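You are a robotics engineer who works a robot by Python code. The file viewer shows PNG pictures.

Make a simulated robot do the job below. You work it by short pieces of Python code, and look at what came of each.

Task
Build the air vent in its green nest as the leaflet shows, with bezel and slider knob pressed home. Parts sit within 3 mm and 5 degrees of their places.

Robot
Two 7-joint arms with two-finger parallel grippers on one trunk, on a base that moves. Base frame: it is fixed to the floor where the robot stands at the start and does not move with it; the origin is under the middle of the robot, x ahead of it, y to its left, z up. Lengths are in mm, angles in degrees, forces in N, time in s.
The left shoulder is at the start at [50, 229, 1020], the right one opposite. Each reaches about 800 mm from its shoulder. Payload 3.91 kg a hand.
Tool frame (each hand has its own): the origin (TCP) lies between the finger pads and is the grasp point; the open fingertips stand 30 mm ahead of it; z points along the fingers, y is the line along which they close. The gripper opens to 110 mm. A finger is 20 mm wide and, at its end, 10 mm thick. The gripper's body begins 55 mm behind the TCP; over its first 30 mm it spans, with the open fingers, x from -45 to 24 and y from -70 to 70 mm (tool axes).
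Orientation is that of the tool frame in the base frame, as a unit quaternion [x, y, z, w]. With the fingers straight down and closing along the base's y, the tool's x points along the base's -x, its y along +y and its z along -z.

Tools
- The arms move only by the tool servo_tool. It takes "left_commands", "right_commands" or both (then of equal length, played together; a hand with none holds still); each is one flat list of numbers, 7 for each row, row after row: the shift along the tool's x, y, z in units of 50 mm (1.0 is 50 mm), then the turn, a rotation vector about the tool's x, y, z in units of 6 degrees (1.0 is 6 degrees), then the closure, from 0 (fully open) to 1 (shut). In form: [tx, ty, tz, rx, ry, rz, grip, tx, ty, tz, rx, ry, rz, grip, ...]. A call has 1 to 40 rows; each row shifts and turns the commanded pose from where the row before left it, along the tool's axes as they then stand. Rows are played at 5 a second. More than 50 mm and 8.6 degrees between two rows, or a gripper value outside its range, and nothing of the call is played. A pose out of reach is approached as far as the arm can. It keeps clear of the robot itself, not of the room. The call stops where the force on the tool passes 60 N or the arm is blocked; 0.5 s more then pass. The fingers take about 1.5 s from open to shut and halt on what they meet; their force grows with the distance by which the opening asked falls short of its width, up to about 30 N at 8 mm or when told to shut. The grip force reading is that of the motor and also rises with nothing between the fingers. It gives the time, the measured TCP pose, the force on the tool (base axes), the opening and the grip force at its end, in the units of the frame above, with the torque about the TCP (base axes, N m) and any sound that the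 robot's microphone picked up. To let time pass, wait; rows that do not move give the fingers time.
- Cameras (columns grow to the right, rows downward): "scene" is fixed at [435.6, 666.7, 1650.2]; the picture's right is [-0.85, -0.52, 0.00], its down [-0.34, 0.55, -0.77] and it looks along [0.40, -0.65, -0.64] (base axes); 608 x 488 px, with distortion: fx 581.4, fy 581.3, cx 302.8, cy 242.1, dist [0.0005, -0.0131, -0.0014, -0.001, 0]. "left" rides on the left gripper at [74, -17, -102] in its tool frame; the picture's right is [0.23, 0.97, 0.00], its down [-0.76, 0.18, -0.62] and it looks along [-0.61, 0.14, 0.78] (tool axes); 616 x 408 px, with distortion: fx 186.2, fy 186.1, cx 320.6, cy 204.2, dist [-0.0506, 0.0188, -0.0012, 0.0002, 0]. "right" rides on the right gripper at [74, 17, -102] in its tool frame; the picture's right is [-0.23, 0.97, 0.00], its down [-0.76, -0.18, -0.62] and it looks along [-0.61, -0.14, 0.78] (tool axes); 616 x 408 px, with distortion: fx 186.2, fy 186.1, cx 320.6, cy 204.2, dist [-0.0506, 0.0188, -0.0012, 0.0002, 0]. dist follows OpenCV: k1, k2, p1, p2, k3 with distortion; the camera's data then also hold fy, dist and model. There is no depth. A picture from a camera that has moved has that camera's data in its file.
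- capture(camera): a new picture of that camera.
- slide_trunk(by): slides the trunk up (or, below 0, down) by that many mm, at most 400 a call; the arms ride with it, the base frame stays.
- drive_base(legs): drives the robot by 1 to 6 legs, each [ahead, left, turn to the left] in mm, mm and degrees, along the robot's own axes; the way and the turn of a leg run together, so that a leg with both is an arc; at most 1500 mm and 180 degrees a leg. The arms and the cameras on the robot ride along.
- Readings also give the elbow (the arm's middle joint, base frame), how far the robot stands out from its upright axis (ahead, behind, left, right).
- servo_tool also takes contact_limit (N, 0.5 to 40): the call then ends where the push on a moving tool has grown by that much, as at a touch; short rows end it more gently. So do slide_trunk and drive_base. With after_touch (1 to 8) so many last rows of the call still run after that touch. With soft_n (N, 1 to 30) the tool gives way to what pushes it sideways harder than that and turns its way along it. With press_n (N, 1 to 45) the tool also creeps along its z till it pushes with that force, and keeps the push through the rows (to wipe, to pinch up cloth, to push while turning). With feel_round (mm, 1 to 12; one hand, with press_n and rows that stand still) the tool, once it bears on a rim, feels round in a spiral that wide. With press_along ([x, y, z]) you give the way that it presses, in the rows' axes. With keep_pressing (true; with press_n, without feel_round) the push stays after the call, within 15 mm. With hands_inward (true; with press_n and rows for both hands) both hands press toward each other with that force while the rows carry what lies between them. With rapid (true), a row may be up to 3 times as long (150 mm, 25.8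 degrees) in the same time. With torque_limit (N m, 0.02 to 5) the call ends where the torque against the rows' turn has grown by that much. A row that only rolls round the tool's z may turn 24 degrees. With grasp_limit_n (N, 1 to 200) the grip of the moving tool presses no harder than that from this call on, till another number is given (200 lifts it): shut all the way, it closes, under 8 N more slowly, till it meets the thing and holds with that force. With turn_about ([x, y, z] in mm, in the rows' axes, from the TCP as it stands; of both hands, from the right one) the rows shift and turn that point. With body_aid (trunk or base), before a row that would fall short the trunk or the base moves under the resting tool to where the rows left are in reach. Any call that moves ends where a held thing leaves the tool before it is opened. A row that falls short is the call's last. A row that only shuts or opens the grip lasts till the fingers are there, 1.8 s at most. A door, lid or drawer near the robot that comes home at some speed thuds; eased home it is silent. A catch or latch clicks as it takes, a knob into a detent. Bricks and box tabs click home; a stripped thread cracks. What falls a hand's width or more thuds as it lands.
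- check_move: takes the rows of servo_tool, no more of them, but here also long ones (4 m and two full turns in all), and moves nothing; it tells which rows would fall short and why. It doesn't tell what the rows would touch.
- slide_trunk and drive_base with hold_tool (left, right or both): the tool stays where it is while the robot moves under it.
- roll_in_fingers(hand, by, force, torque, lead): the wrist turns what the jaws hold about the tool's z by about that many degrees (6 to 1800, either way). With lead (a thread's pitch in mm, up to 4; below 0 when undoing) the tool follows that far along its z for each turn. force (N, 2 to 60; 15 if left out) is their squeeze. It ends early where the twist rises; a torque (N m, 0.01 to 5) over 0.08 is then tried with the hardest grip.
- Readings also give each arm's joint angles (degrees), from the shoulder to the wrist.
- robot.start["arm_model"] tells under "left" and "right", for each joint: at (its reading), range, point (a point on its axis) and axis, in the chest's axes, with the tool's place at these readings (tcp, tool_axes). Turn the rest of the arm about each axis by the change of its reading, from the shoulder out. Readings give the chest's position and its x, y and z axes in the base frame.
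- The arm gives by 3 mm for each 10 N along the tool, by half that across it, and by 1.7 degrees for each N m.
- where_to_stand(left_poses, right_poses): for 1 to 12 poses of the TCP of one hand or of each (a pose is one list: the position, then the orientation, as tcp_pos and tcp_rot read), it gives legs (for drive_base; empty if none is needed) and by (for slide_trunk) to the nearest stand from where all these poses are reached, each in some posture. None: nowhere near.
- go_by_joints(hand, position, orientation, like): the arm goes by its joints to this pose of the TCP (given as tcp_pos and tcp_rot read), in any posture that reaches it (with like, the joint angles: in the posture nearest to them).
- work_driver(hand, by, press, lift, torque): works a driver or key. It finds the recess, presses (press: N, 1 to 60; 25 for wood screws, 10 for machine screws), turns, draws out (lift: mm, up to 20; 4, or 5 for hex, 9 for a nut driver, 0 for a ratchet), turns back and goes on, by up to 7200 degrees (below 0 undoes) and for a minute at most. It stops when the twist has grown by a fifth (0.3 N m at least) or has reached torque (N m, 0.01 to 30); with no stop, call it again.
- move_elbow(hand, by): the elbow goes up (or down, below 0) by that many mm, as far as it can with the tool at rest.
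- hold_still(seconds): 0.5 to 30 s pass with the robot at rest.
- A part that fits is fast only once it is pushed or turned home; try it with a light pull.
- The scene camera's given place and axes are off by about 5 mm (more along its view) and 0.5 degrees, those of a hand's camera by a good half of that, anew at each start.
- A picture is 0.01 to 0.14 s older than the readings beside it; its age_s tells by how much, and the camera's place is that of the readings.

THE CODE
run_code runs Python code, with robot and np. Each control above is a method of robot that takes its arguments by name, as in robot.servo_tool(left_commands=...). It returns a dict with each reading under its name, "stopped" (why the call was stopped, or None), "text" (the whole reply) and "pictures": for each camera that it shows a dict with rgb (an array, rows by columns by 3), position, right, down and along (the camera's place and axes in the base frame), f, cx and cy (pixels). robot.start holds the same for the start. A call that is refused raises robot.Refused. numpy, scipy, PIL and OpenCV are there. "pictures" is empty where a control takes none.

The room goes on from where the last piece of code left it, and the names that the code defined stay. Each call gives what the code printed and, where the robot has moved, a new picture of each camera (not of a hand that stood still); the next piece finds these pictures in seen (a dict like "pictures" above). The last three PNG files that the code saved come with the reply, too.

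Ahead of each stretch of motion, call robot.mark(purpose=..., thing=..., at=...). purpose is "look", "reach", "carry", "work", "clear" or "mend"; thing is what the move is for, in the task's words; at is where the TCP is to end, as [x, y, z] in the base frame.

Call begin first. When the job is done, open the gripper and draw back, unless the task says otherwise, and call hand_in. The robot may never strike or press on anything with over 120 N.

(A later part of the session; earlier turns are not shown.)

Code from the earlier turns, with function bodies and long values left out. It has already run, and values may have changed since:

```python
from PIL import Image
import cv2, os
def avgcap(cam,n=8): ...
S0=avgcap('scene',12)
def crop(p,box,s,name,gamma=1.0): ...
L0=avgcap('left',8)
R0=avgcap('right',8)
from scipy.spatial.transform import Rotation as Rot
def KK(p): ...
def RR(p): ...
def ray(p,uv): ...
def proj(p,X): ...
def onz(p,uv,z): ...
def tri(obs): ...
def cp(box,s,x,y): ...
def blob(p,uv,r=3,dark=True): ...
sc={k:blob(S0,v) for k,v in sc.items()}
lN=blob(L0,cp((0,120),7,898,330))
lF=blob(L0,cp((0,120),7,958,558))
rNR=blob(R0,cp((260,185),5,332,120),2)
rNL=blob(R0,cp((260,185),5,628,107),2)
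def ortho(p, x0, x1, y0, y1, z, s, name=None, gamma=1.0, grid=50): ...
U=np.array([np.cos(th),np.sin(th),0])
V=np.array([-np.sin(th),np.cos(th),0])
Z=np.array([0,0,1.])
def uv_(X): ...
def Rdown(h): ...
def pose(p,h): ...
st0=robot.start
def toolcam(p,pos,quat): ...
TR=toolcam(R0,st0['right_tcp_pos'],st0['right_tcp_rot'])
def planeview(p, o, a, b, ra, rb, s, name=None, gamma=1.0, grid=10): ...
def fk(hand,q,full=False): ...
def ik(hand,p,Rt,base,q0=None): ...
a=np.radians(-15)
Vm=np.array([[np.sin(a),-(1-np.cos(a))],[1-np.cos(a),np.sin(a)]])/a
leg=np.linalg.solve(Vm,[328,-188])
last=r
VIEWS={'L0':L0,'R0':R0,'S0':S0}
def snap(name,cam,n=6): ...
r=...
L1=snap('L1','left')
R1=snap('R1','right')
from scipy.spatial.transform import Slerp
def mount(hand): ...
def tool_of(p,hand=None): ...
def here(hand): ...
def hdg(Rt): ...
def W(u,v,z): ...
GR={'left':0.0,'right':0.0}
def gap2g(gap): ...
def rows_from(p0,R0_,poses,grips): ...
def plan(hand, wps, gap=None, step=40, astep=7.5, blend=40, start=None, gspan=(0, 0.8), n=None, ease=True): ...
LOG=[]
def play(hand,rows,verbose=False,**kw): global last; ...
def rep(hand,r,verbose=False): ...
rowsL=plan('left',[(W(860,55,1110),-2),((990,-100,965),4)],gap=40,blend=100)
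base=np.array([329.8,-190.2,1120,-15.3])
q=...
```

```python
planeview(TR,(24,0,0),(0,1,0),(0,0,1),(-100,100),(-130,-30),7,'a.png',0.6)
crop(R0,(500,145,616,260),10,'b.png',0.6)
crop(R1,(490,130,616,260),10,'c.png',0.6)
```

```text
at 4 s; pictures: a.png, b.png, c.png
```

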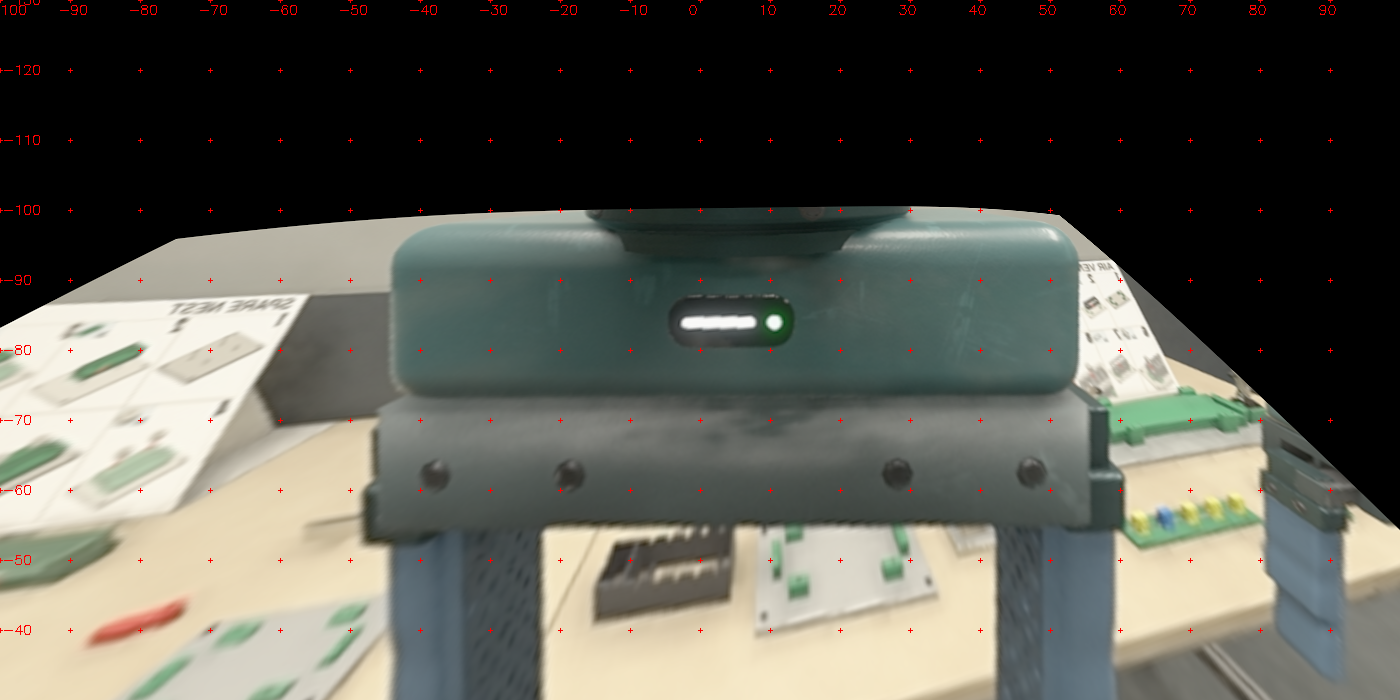

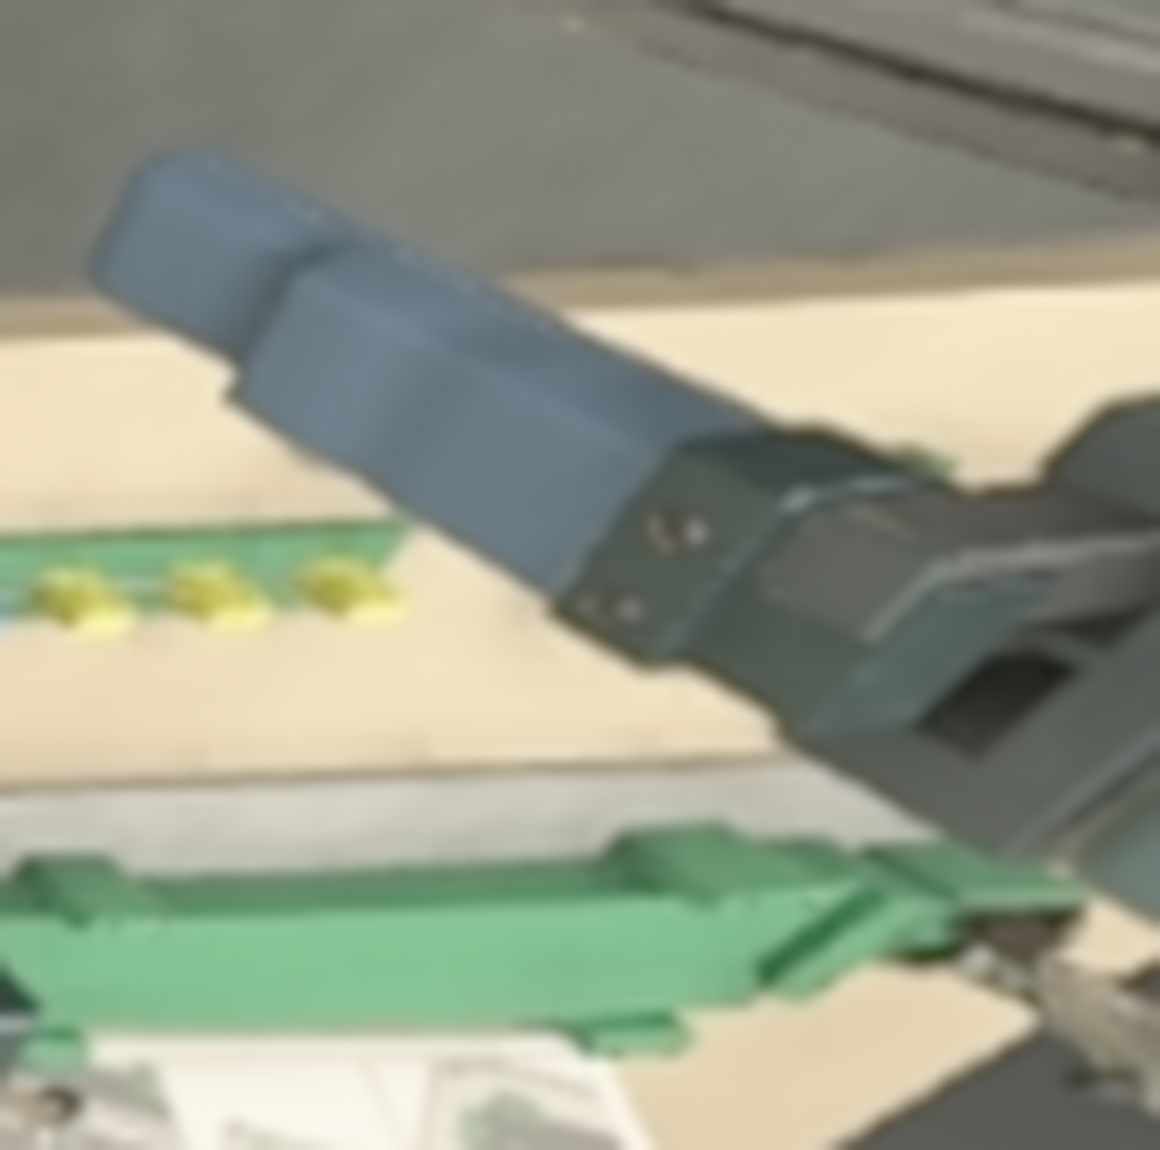

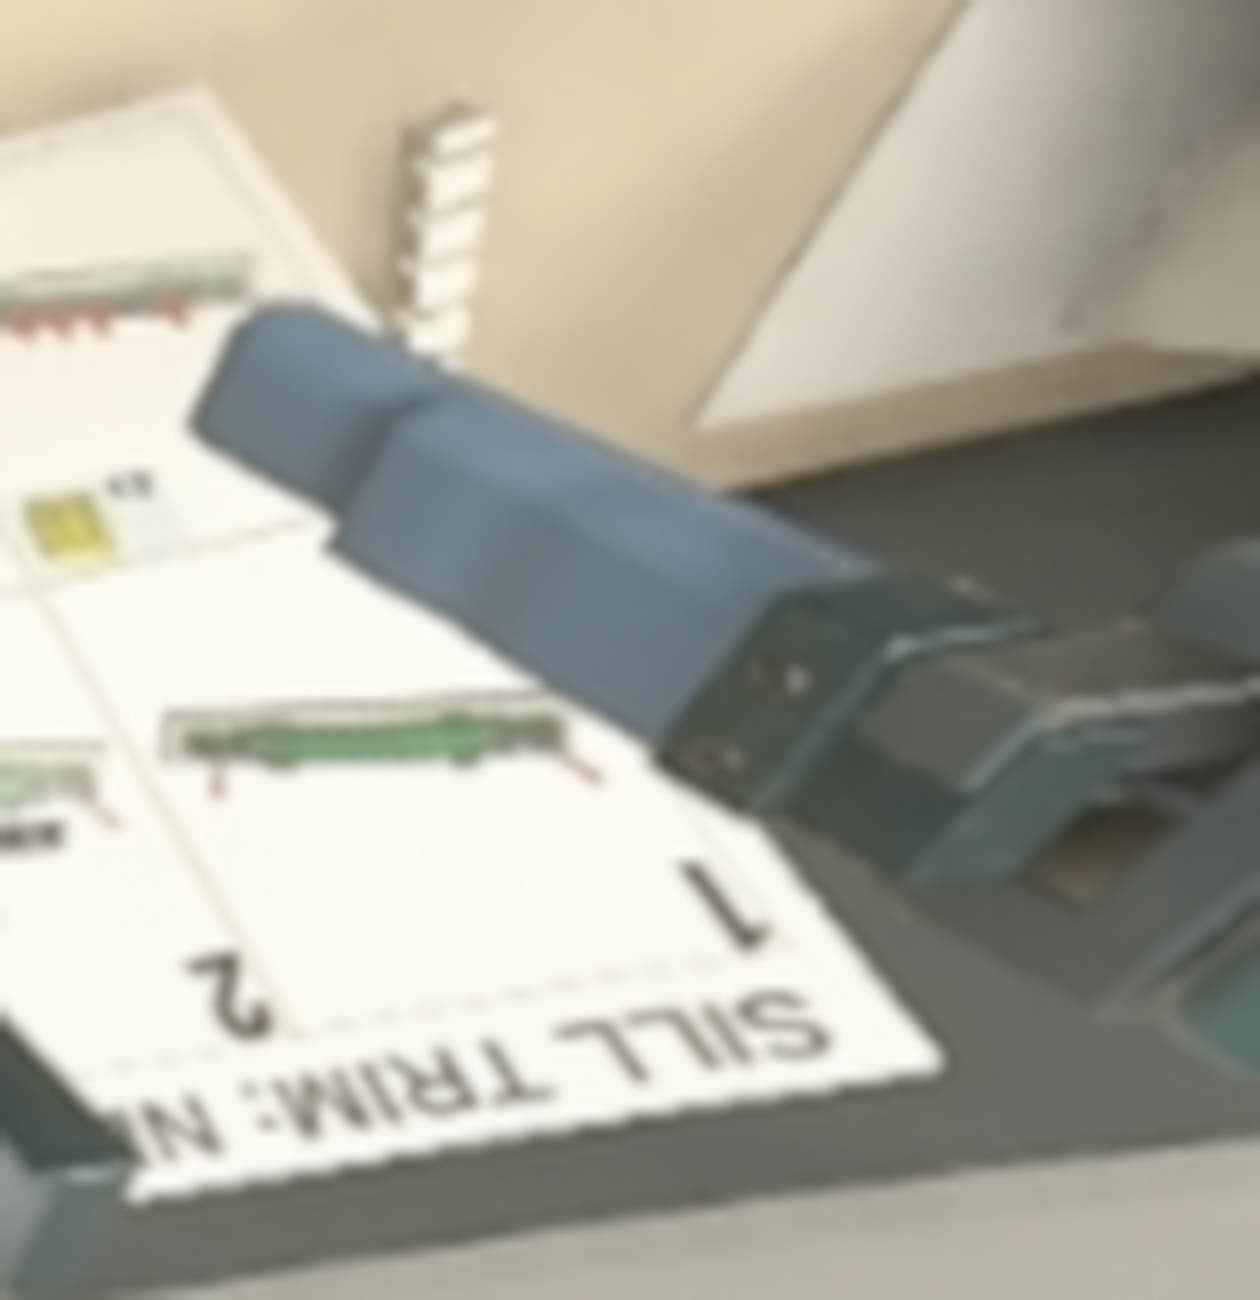

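```python
robot.mark(purpose='reach',thing='link bar',at=[990,-101,950])
rowsL=plan('left',[(W(860,55,1110),-2),((990,-101,950),4)],gap=36,blend=100)
r=play('left',rowsL)
robot.mark(purpose='reach',thing='air vent housing',at=[640,-522,975])
r=robot.go_by_joints(hand='right',position=[640,-522,975],orientation=list(map(float,Rdown(-98).as_quat())),like=[106,60,-100,120,-81,89,-37]); last={**last,**r}; rep('right',r,True)
L2=snap('L2','left'); R2=snap('R2','right')
```

```text
left t 7.9 camtool [ 990.92 -100.96  948.44] uvz [993.77  67.44 948.44] hdg [3.7  0.36 0.02] | tcp [990.8, -101.8, 948.3] F [0.2, 0.7, -0.7] M [-0.04, -0.01, 0.02] gap 36.4 0.1 q [97.3, 27.9, -102.7, 51.4, -79.0, 87.1, -138.6] chestz 1120.0 STOP None ["left joints allow a turn about the tool's z of: [30.0, -320.0]"]
time: 12.3
left_tcp_pos: [990.6, -101.8, 948.6]
left_tcp_rot: [-0.033, 0.999, 0.0, -0.002]
left_wrist_force: [-0.3, -0.3, -0.4]
left_moment: [0.04, -0.01, 0.0]
left_finger_gap: 36.4
left_grip_force: 0.1
left_joint angles: [97.7, 28.0, -103.4, 51.6, -78.5, 86.8, -138.5]
left_elbow: [744.5, 65.5, 1152.7]
right_tcp_pos: [639.8, -521.8, 974.8]
right_tcp_rot: [0.755, 0.655, 0.001, 0.001]
right_wrist_force: [-0.5, 0.0, -0.4]
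right_moment: [0.02, -0.03, 0.03]
right_finger_gap: 109.7
right_grip_force: 0.1
right_joint angles: [106.5, 59.5, -100.4, 120.0, -81.1, 89.2, -37.7]
right_elbow: [408.9, -715.1, 1164.2]
trunk travel left (down, up): [-340.0, 163.0]
robot x, y, heading: [330.3, -191.3, -15.2]
stands out: [663.0, 295.0, 422.0, 550.0]
chest position: [329.8, -190.4, 1119.5]
chest axes: [[0.9644, -0.2643, 0.0], [0.2643, 0.9644, 0.0], [-0.0001, 0.0, 1.0]]
right t 12.3 camtool [ 640.17 -521.73  974.29] uvz [ 718.92 -406.41  974.29] hdg [-98.13  -0.11   0.21] | tcp [639.8, -521.8, 974.8] F [-0.5, 0.0, -0.4] M [0.02, -0.03, 0.03] gap 109.7 0.1 q [106.5, 59.5, -100.4, 120.0, -81.1, 89.2, -37.7] chestz 1119.5 STOP None []
at 12 s; pictures: scene, right, left
```

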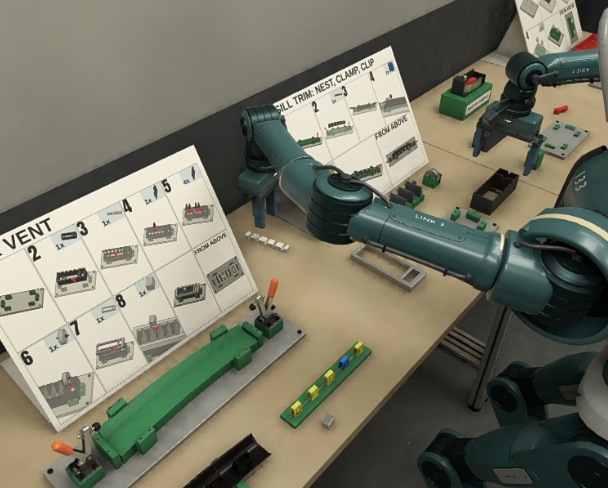

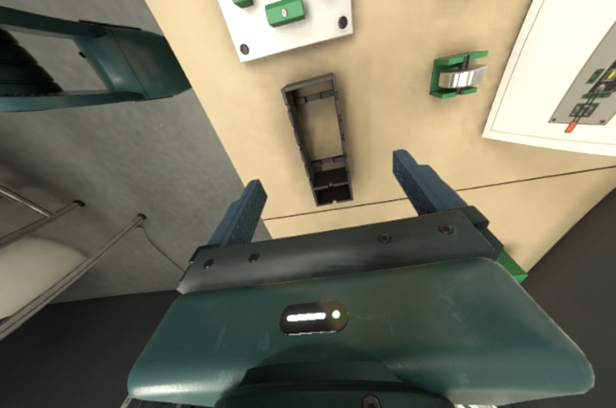

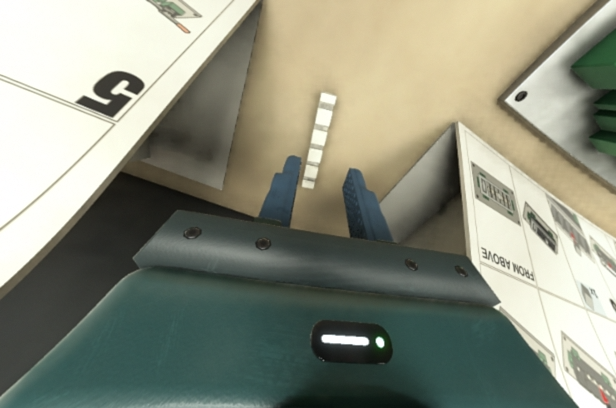

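```python
crop(R2,(265,62,375,215),9,'a.png',0.5)
crop(L2,(270,85,380,200),11,'b.png',1.3)
A=W(921,174,850); B=W(1039.5,174,1075); d=(A-B)/np.linalg.norm(A-B)
im1=planeview(L2,B,-V,d,(-260,15),(120,265),5,None,1.0,0)
im2=planeview(S0,B,-V,d,(-260,15),(120,265),5,None,1.0,0)
Image.fromarray(np.vstack([im1,im2])).save('c.png')
```

```text
at 12 s; pictures: a.png, b.png, c.png
```

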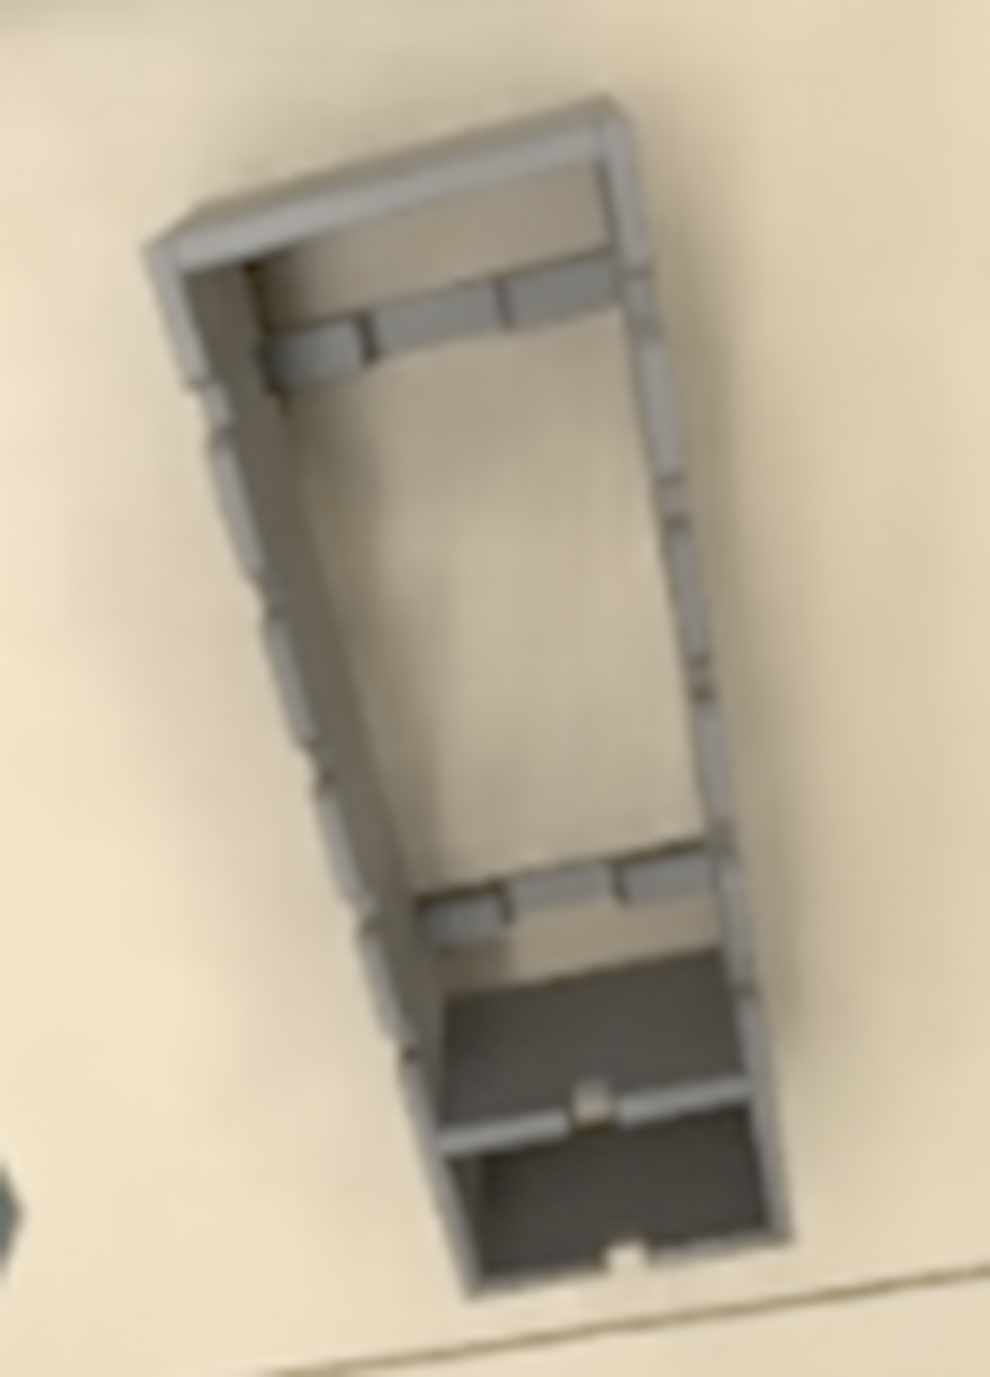

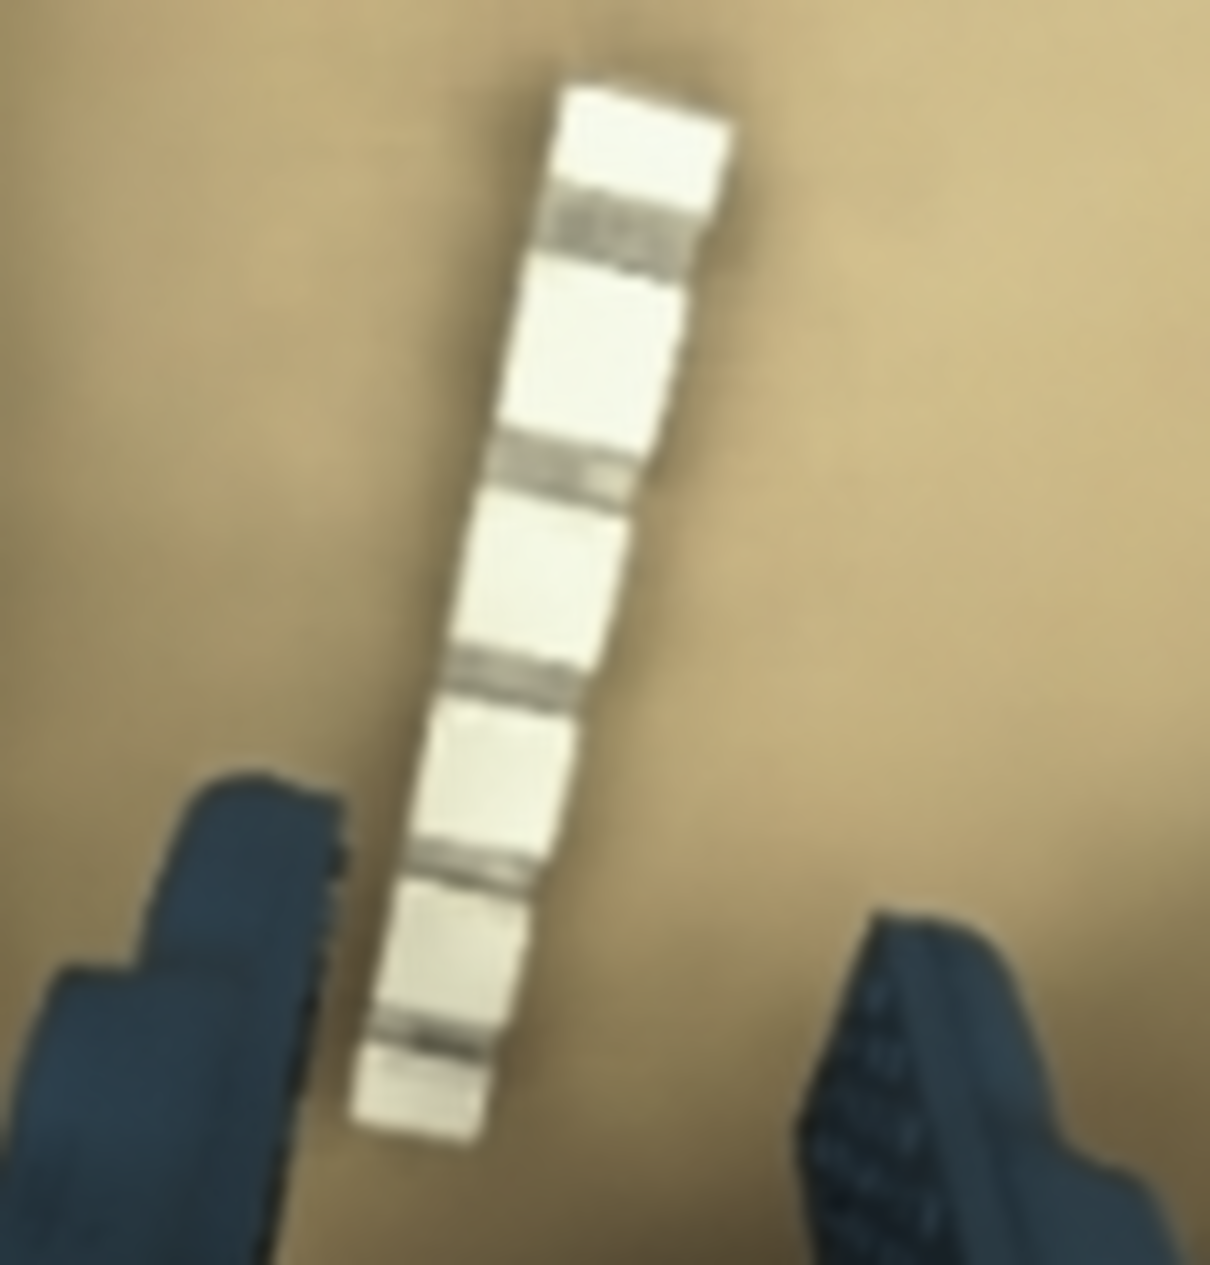

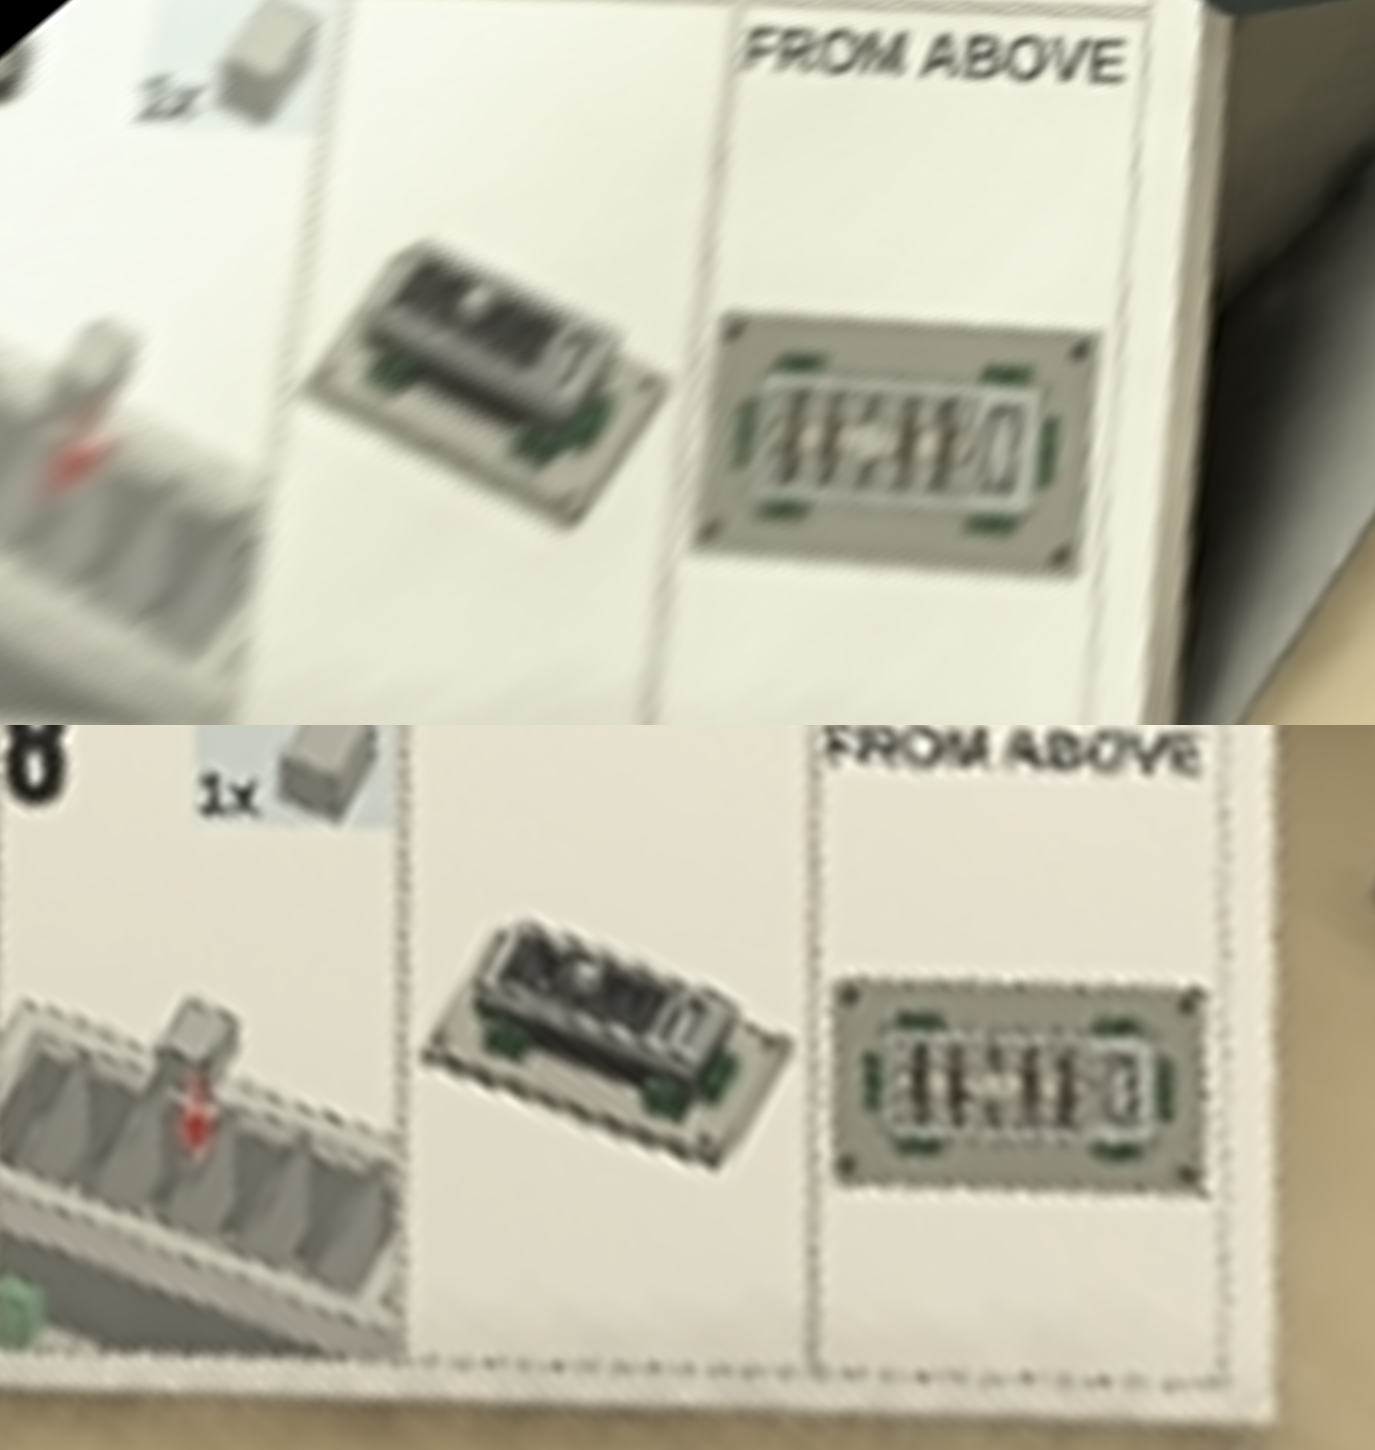

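```python
from scipy.ndimage import map_coordinates, gaussian_filter
import time
PAR={};PRI={}
def par(n,v,s):
    PAR[n]=float(v);PRI[n]=(float(v),float(s))
def vec(n,k=3,P=None): 
    P=PAR if P is None else P
    return np.array([P[f'{n}{i}'] for i in range(k)])
def parv(n,v,s):
    for i,x in enumerate(v): par(f'{n}{i}',x,s[i] if np.ndim(s) else s)
def rod(w):
    return cv2.Rodrigues(np.radians(np.asarray(w,float)))[0]
for h in('left','right'): parv('mt_'+h,[0,0,0],3.5); parv('mr_'+h,[0,0,0],0.35)
parv('mt_scene',[0,0,0],7); parv('mr_scene',[0,0,0],0.5)
def regview(n):
    p=VIEWS[n]; h=p['cam']; p['name']=n
    p['g']=np.asarray(p['rgb'],float)@np.array([0.25,0.5,0.25])
    if h!='scene':
        a,Ra=tool_of(p); rd=p['read']; b=np.array(rd[h+'_tcp_pos']); Rb=Rot.from_quat(rd[h+'_tcp_rot'])
        if np.linalg.norm(a-b)<3: a=(a+b)/2; Ra=Ra*Rot.from_rotvec((Ra.inv()*Rb).as_rotvec()*0.4)
        p['tp']=a; p['tR']=Ra.as_matrix()
        parv('vt_'+n+'_',[0,0,0],0.35); parv('vr_'+n+'_',[0,0,0],0.07)
MNT={h:mount(h) for h in('left','right')}
def toolpose(n,P=None):
    p=VIEWS[n]; return p['tp']+vec('vt_'+n+'_',3,P), rod(vec('vr_'+n+'_',3,P))@p['tR']
def campose(n,frame,P=None):
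    p=VIEWS[n]; h=p['cam']
    if h=='scene': return p['position']+vec('mt_scene',3,P), RR(p)@rod(vec('mr_scene',3,P))
    Rm,m=MNT[h]; m=m+vec('mt_'+h,3,P); Rm=Rm@rod(vec('mr_'+h,3,P))
    if frame=='tool': return m,Rm
    t,Rt=toolpose(n,P); return t+Rt@m,Rt@Rm
def C(n,frame='world'):
    q=dict(VIEWS[n]); o,Rc=campose(n,frame); q.update(position=o,right=Rc[:,0],down=Rc[:,1],along=Rc[:,2]); return q
def undist(p,uv):
    x=cv2.undistortPointsIter(np.array(uv,float).reshape(-1,1,2),KK(p),np.array(p['dist'],float),None,None,(3,100,1e-9))[:,0]
    return np.c_[x,np.ones(len(x))]
OBS={}
def addpt(key,view,fn,uv,frame='world',sig=0.2):
    OBS[(view,key)]=dict(kind='p',view=view,fn=fn,uv=np.array([uv],float),x=undist(VIEWS[view],uv),frame=frame,sig=sig)
def findedge(view,A,B,frame,rad=1.5,pol=0,minc=6,chan=None,spacing=1.5):
    c=C(view,frame); g=VIEWS[view]['g'] if chan is None else np.asarray(VIEWS[view]['rgb'],float)@np.array(chan)
    e=proj(c,[A,B]); n=int(np.clip(np.linalg.norm(e[1]-e[0])/spacing,2,40))
    ts=(np.arange(n)+.5)/n; X=A+(B-A)*ts[:,None]; uv=proj(c,X); d=proj(c,X+(B-A)*1e-3)-uv
    d/=np.linalg.norm(d,axis=1)[:,None]; nr=np.c_[-d[:,1],d[:,0]]
    ss=np.arange(-rad-1.5,rad+1.501,0.1); out=[]
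    pts=uv[:,None,:]+ss[None,:,None]*nr[:,None,:]
    pr=map_coordinates(g,[pts[...,1],pts[...,0]],order=3,mode='nearest')
    gr=gaussian_filter(pr,(0,4),order=(0,1))*10
    ins=np.abs(ss)<=rad
    if pol==0:
        m=gr[:,ins].mean(0); pol=np.sign(m[np.argmax(np.abs(m))])
    for i in range(n):
        if not(2<uv[i,0]<g.shape[1]-3 and 2<uv[i,1]<g.shape[0]-3): continue
        v=(gr[i]*pol)[ins]; j=int(np.argmax(v))
        if j in(0,len(v)-1) or v[j]<minc: continue
        dj=0.5*(v[j-1]-v[j+1])/(v[j-1]-2*v[j]+v[j+1])
        out.append(uv[i]+(ss[ins][j]+0.1*dj)*nr[i])
    return np.array(out)
def addedge(key,view,fn,frame='world',sig=0.15,**kw):
    A,B=fn(PAR); uv=findedge(view,np.array(A,float),np.array(B,float),frame,**kw)
    if len(uv)<2: OBS.pop((view,key),None); return
    OBS[(view,key)]=dict(kind='e',view=view,fn=fn,uv=uv,x=undist(VIEWS[view],uv),frame=frame,sig=sig,w=min(1,np.sqrt(3/len(uv))),kw=kw)
def resid(o,P):
    c,Rc=campose(o['view'],o['frame'],P); f=VIEWS[o['view']]['f']
    if o['kind']=='p':
        X=(np.array(o['fn'](P))-c)@Rc; return (X[:2]/X[2]-o['x'][0,:2])*f
    A,B=o['fn'](P); a=(np.array(A)-c)@Rc; b=(np.array(B)-c)@Rc
    n=np.array([a[1]*b[2]-a[2]*b[1],a[2]*b[0]-a[0]*b[2],a[0]*b[1]-a[1]*b[0]])
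    return o['x']@n/np.hypot(n[0],n[1])*f
class Spy(dict):
    def __init__(s,d): super().__init__(d); s.used=set()
    def __getitem__(s,k): s.used.add(k); return dict.__getitem__(s,k)
CON={}
SD={}
def solve(it=5,only=None):
    names=[n for n in PAR if only is None or n.startswith(tuple(only))]; idx={n:i for i,n in enumerate(names)}
    terms=[(lambda P,o=o:resid(o,P),o['sig'],o.get('w',1),True) for o in OBS.values()]+[(f,s,1,False) for f,s in CON.values()]
    T=[]
    for f,s,w,rb in terms:
        sp=Spy(PAR); f(sp); u=[k for k in sp.used if k in idx]
        if u: T.append((f,s,w,rb,u))
    for k in range(it):
        H=np.diag([1/PRI[n][1]**2 for n in names]); g=np.array([(PAR[n]-PRI[n][0])/PRI[n][1]**2 for n in names])
        for f,s,w,rb,u in T:
            r0=np.atleast_1d(f(PAR)); J=np.empty((len(r0),len(u)))
            for j,n in enumerate(u):
                v=PAR[n]; PAR[n]=v+1e-3; J[:,j]=(np.atleast_1d(f(PAR))-r0)/1e-3; PAR[n]=v
            ww=np.ones(len(r0))*(w/np.asarray(s))**2
            if rb: ww=ww/(1+(r0/(s*(2.5 if k>=2 else 15)))**2)
            ii=[idx[n] for n in u]; H[np.ix_(ii,ii)]+=J.T@(J*ww[:,None]); g[ii]+=J.T@(ww*r0)
        d=np.linalg.solve(H,-g)
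        for n,x in zip(names,d): PAR[n]+=x
    sd=np.sqrt(np.diag(np.linalg.inv(H))); SD.update(zip(names,sd))
def show(*pre):
    print('; '.join(f'{n}={PAR[n]:.2f}±{SD.get(n,0):.2f}' for n in PAR if n.startswith(pre)))
def worst(n=10,view=None):
    L=sorted([(np.sqrt(np.mean(resid(o,PAR)**2)),k) for k,o in OBS.items() if view is None or k[0]==view],key=lambda a:-a[0])
    print('median',round(np.median([a for a,k in L]),2),[(k,round(float(a),2)) for a,k in L[:n]])
def overlay(view,box,s,name,gamma=0.7,extra=(),dots=True,lines=True):
    p=VIEWS[view]; a=np.asarray(p['rgb'],np.float32)[box[1]:box[3],box[0]:box[2]]
    a=cv2.resize(a,None,fx=s,fy=s,interpolation=cv2.INTER_CUBIC); im=(255*(np.clip(a,0,255)/255)**gamma).astype(np.uint8).copy()
    tf=lambda uv:np.round(np.clip((np.array(uv)-np.array(box[:2])+.5)*s-.5,-1e4,1e4)).astype(np.int32)
    def line(A,B,fr,col):
        A=np.array(A,float);B=np.array(B,float); cv2.polylines(im,[tf(proj(C(view,fr),A+(B-A)*np.linspace(0,1,12)[:,None]))],False,col,1,cv2.LINE_AA)
    for (v,k),o in OBS.items():
        if v!=view or not lines: continue
        if o['kind']=='p': cv2.drawMarker(im,tuple(map(int,tf(proj(C(v,o['frame']),o['fn'](PAR)))[0])),(255,0,0),cv2.MARKER_CROSS,12,1)
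        else: line(*o['fn'](PAR),o['frame'],(255,0,0))
        if dots:
            for q in tf(o['uv']): cv2.circle(im,tuple(map(int,q)),2,(0,255,255),-1)
    for e in extra: line(e[0],e[1],e[2] if len(e)>2 else 'world',(255,0,255))
    if name: Image.fromarray(im).save(name)
    return im
for n in VIEWS: regview(n)
def blob2(view,uv,r):
    g=VIEWS[view]['g']; uv=np.array(uv,float)
    for i in range(4):
        yy,xx=np.mgrid[-r:r+.01:.25,-r:r+.01:.25]; w=map_coordinates(g,[yy+uv[1],xx+uv[0]],order=1); rr=np.hypot(xx,yy)
        bg=np.median(w[(rr>r*0.8)&(rr<=r)]); lo=w[rr<=r].min(); m=np.clip(((bg-w)/(bg-lo+1e-6)-0.35)/0.3,0,1)*(rr<=r)
        uv=uv+np.array([(m*xx).sum(),(m*yy).sum()])/m.sum()
    return uv
# gripper screws
par('gs_x',21,3);par('gs_z',-60,4);par('gs_a',25,4);par('gs_b',45,4)
for v,pts in(('L1',[(192,233),(263,244),(411,265),(460,271)]),('R0',[(208,264),(253,258),(384,239),(445,229)])):
    for (k,s),uv in zip((('gs_b',-1),('gs_a',-1),('gs_a',1),('gs_b',1)),pts):
        addpt(f'{k}{s}',v,lambda P,k=k,s=s:(P['gs_x'],s*P[k],P['gs_z']),blob2(v,uv,10),'tool',0.5)
# nest plate
parv('nest',[660,-328,857,-9.9],[20,20,15,3]); par('n_sa',46,5); par('n_sb',91,5)
def frame4(n,P):
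    a=np.radians(P[n+'3']); c,s=np.cos(a),np.sin(a)
    return np.array([P[n+'0'],P[n+'1'],P[n+'2']]),np.array([[c,-s,0],[s,c,0],[0,0,1]])
def at4(n,P,*X):
    o,Rm=frame4(n,P); out=[o+Rm@np.array(x,float) for x in X]; return out[0] if len(out)==1 else out
SG={'FR':(1,-1),'NR':(-1,-1),'NL':(-1,1),'FL':(1,1)}
def nscrew(k): return lambda P:at4('nest',P,(SG[k][0]*P['n_sa'],SG[k][1]*P['n_sb'],0))
for v,d,r_ in(('S0',sc,3.2),('L0',{'NR':lN,'FR':lF},3.2),('R0',{'NR':rNR,'NL':rNL},2.2),('L1',{'NR':(280,32),'NL':(379,49),'FL':(366,104),'FR':(280,90)},3.2),('R1',{'NR':(409,78),'NL':(493,47),'FL':(483,91),'FR':(410,115)},2.8),('R2',{'NR':(245,49),'FR':(343,22)},8)):
    for k,uv in d.items(): addpt('ns'+k,v,nscrew(k),blob2(v,uv,r_),sig=0.15)
solve(); show('mt','mr','nest','n_','gs'); worst()
crop(R1,(210,115,330,200),10,'a.png'); crop(S0,(515,110,600,180),12,'b.png'); crop(L1,(0,0,170,150),7,'c.png')
```

```text
mt_left0=-3.50±0.89; mt_left1=-0.89±0.60; mt_left2=3.52±2.04; mr_left0=-0.09±0.14; mr_left1=-0.05±0.11; mr_left2=0.05±0.07; mt_right0=3.00±0.92; mt_right1=-2.56±0.53; mt_right2=-3.81±2.07; mr_right0=0.07±0.11; mr_right1=0.01±0.10; mr_right2=-0.23±0.08; mt_scene0=-0.63±4.15; mt_scene1=-1.03±3.08; mt_scene2=-6.85±4.62; mr_scene0=0.34±0.19; mr_scene1=0.19±0.17; mr_scene2=-0.01±0.17; gs_x=22.45±1.78; gs_z=-61.71±2.21; gs_a=25.20±0.75; gs_b=45.94±1.36; nest0=662.45±0.57; nest1=-332.80±0.78; nest2=858.17±2.20; nest3=-9.82±0.10; n_sa=46.02±0.12; n_sb=91.06±0.19
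median 0.09 [(('S0', 'nsFR'), 0.2), (('R0', 'gs_a-1'), 0.17), (('L1', 'nsNR'), 0.16), (('L1', 'gs_b1'), 0.15), (('S0', 'nsFL'), 0.14), (('L1', 'gs_a-1'), 0.14), (('L1', 'nsFL'), 0.12), (('L1', 'gs_a1'), 0.11), (('R0', 'gs_a1'), 0.1), (('R0', 'gs_b1'), 0.1)]
at 12 s; pictures: a.png, b.png, c.png
```

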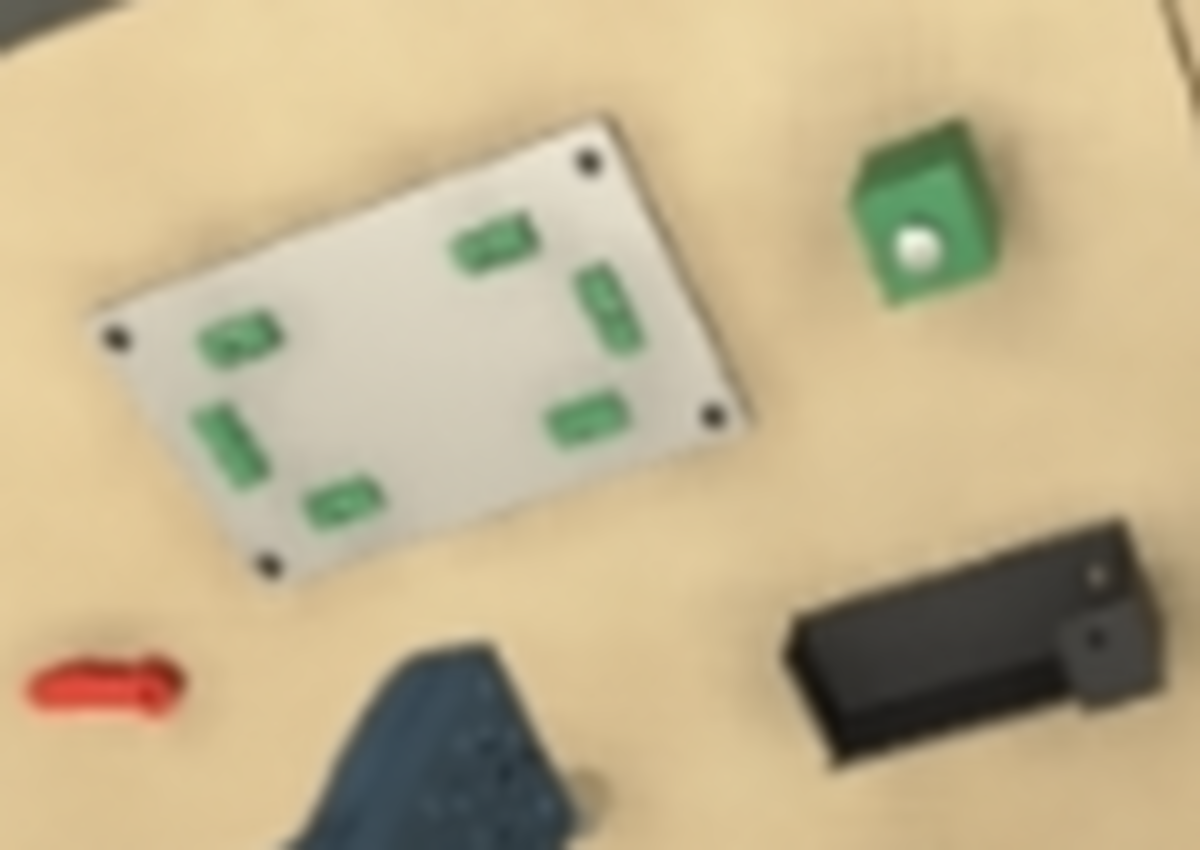

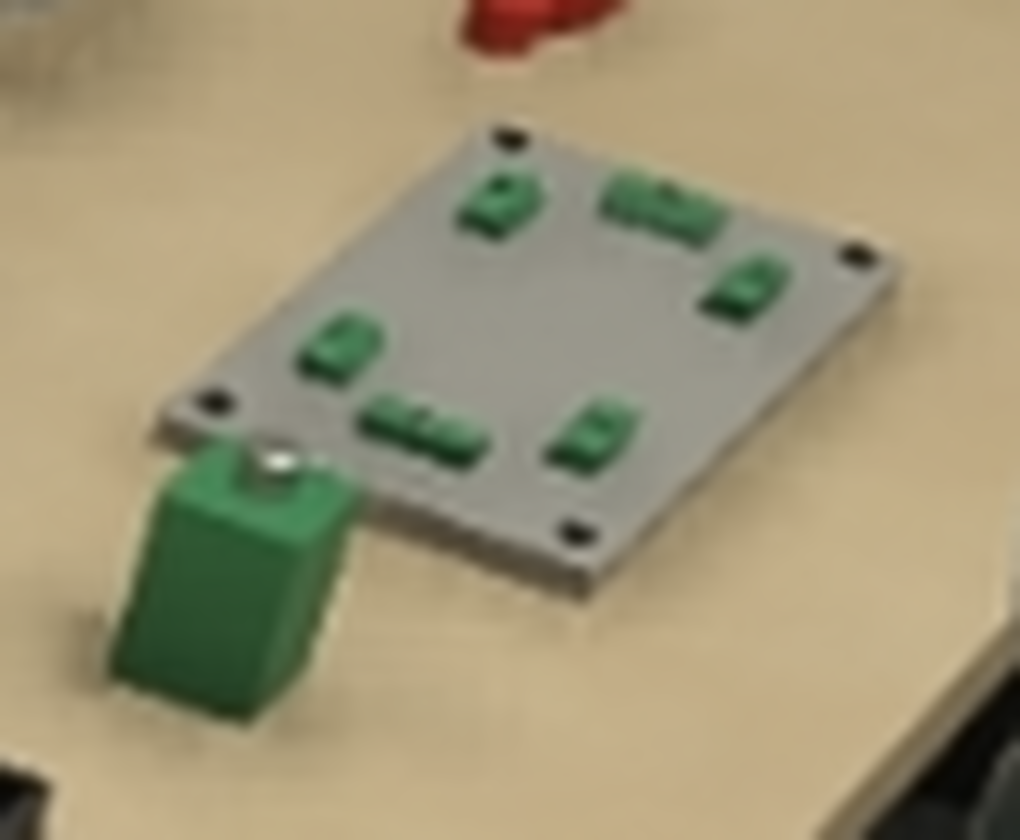

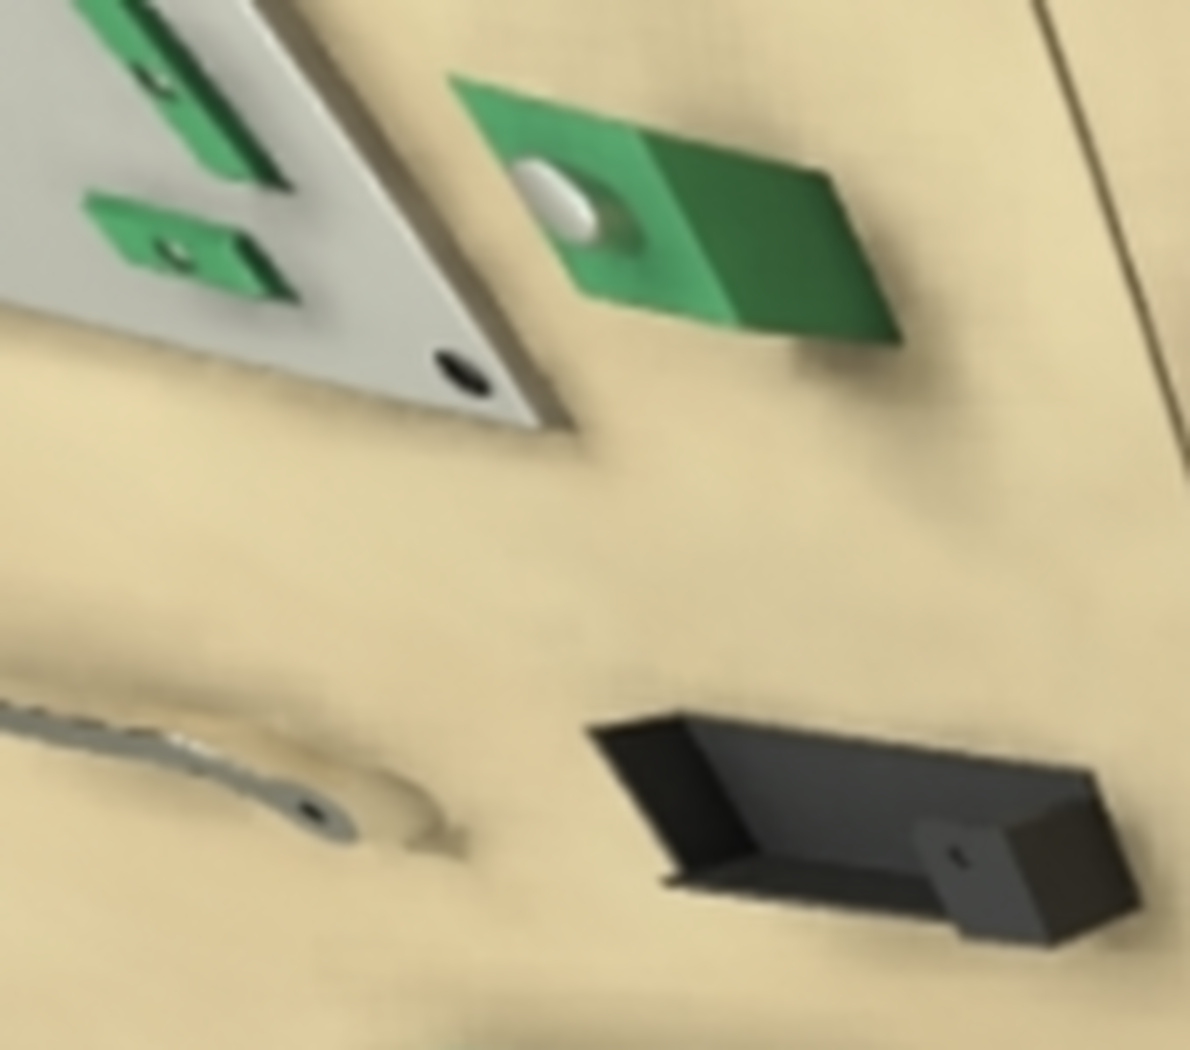

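```python
def freept(name,obs,sig=0.15,z=None):
    X,_=tri([(C(v),uv) for v,uv in obs]) if z is None else (onz(C(obs[0][0]),obs[0][1],PAR[z]),0)
    parv(name,X,30)
    fn=(lambda P:vec(name,3,P)) if z is None else (lambda P:(P[name+'0'],P[name+'1'],P[z]))
    for v,uv in obs: addpt(name,v,fn,uv,sig=sig)
    return fn
FP={}
for nm,(a,b),vs in (('qNL',(588,162),('S0','R0')),('qNR',(117,338),('S0','R0')),('qFR',(269,566),('S0','R0')),('qFL',(712,416),('S0','R0','L1'))):
    uv=blob2('R1',cp((210,115),10,a,b),2.5); X=onz(C('R1'),uv,PAR['nest2'])
    FP[nm]=freept(nm,[('R1',uv)]+[(v,blob2(v,proj(C(v),X)[0],{'S0':2.5,'R0':2.5,'L1':6}[v])) for v in vs],z='nest2')
uv=blob2('L2',(521,96),8); X=onz(C('L2'),uv,PAR['nest2'])
FP['qS']=freept('qS',[('L2',uv),('S0',blob2('S0',proj(C('S0'),X)[0],3.5)),('L1',blob2('L1',proj(C('L1'),X)[0],3.2))],z='nest2')
par('f_x',9.3,0.7); par('f_z',30,0.2); par('f_g',0,0.2)
def fingers(view,rad=2,which=('far','tip'),sides=(-1,1)):
    p=VIEWS[view]; gap=p['read'][p['cam']+'_finger_gap']; cy=campose(view,'tool')[0][1]
    for s in sides:
        y=lambda P,s=s:s*(gap/2+P['f_g'])
        if (s*gap/2-cy)*s>4:
            if 'far' in which: addedge(f'ffar{s}',view,lambda P,y=y:((-P['f_x'],y(P),-10),(-P['f_x'],y(P),25)),'tool',rad=rad,pol=-s,sig=0.2)
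            if 'tip' in which: addedge(f'ftip{s}',view,lambda P,y=y:((-7,y(P),P['f_z']),(7,y(P),P['f_z'])),'tool',rad=rad,pol=-s,sig=0.2)
        elif 'far' in which: addedge(f'fnear{s}',view,lambda P,y=y:((P['f_x'],y(P),-30),(P['f_x'],y(P),20)),'tool',rad=rad,pol=-s,sig=0.2)
for v in('L0','L1','L2','R1','R2'): fingers(v,3)
solve()
for v in('L0','L1','L2','R1','R2'): fingers(v,1.5)
solve(); show('mt','mr','nest','n_','gs','f_'); worst()
b=(265,62)
hc={'NL':[('R2',cp(b,9,143,247)),('L1',cp((165,28),12,1097,250)),('L0',cp((0,120),7,688,412))],
    'FL':[('R2',cp(b,9,630,113)),('L1',cp((165,28),12,1130,648)),('L0',cp((0,120),7,748,545))],
    'FR':[('R2',cp(b,9,796,1243)),('L1',cp((165,28),12,205,543))],
    'NR':[('R2',cp(b,9,467,1302)),('L1',cp((165,28),12,75,108))]}
HC={}
for k,o in hc.items():
    X,e=tri([(C(v),uv) for v,uv in o]); HC[k]=X; print(k,X,e)
print(np.linalg.norm(HC['NL']-HC['NR']),np.linalg.norm(HC['NL']-HC['FL']),np.mean(list(HC.values()),0),np.degrees(np.arctan2(*(HC['NL']-HC['NR'])[[1,0]]))-90)
overlay('R2',(190,130,480,280),5,'a.png'); overlay('L2',(240,140,420,260),8,'b.png')
```

```text
mt_left0=-2.57±0.47; mt_left1=-0.93±0.15; mt_left2=3.18±0.32; mr_left0=-0.17±0.09; mr_left1=0.07±0.06; mr_left2=-0.00±0.04; mt_right0=3.34±0.48; mt_right1=-2.91±0.15; mt_right2=-3.64±0.32; mr_right0=0.06±0.08; mr_right1=0.05±0.05; mr_right2=-0.22±0.05; mt_scene0=-2.46±2.88; mt_scene1=3.81±1.32; mt_scene2=13.51±2.33; mr_scene0=-0.27±0.11; mr_scene1=0.02±0.10; mr_scene2=-0.09±0.09; gs_x=23.84±0.50; gs_z=-62.47±0.33; gs_a=24.86±0.16; gs_b=45.33±0.26; nest0=662.27±0.35; nest1=-332.43±0.32; nest2=858.18±0.61; nest3=-9.76±0.06; n_sa=46.05±0.10; n_sb=91.12±0.13; f_x=8.63±0.38; f_z=30.02±0.20; f_g=0.20±0.08
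median 0.13 [(('R0', 'qFL'), 5.25), (('R0', 'gs_b1'), 0.79), (('L2', 'fnear-1'), 0.58), (('L1', 'gs_b-1'), 0.58), (('S0', 'nsFL'), 0.52), (('R0', 'gs_b-1'), 0.5), (('L1', 'gs_a-1'), 0.47), (('R0', 'gs_a-1'), 0.46), (('S0', 'nsFR'), 0.41), (('L1', 'gs_b1'), 0.4)]
NL [ 623.34 -454.7   885.52] [array([ 0.03, -0.06]), array([-0.48, -0.47]), array([0.6 , 0.27])]
FL [ 672.39 -461.3   886.23] [array([-0.34, -0.3 ]), array([-0.4 , -0.04]), array([0.35, 0.1 ])]
FR [ 651.92 -600.39  885.75] [array([-0.05, -0.01]), array([-0.01,  0.04])]
NR [ 603.28 -592.65  886.58] [array([-0.11, -0.1 ]), array([-0.09,  0.08])]
139.40780244224393 49.49431673678182 [ 637.73 -527.26  886.02] -8.275541656366798
at 12 s; pictures: a.png, b.png
```

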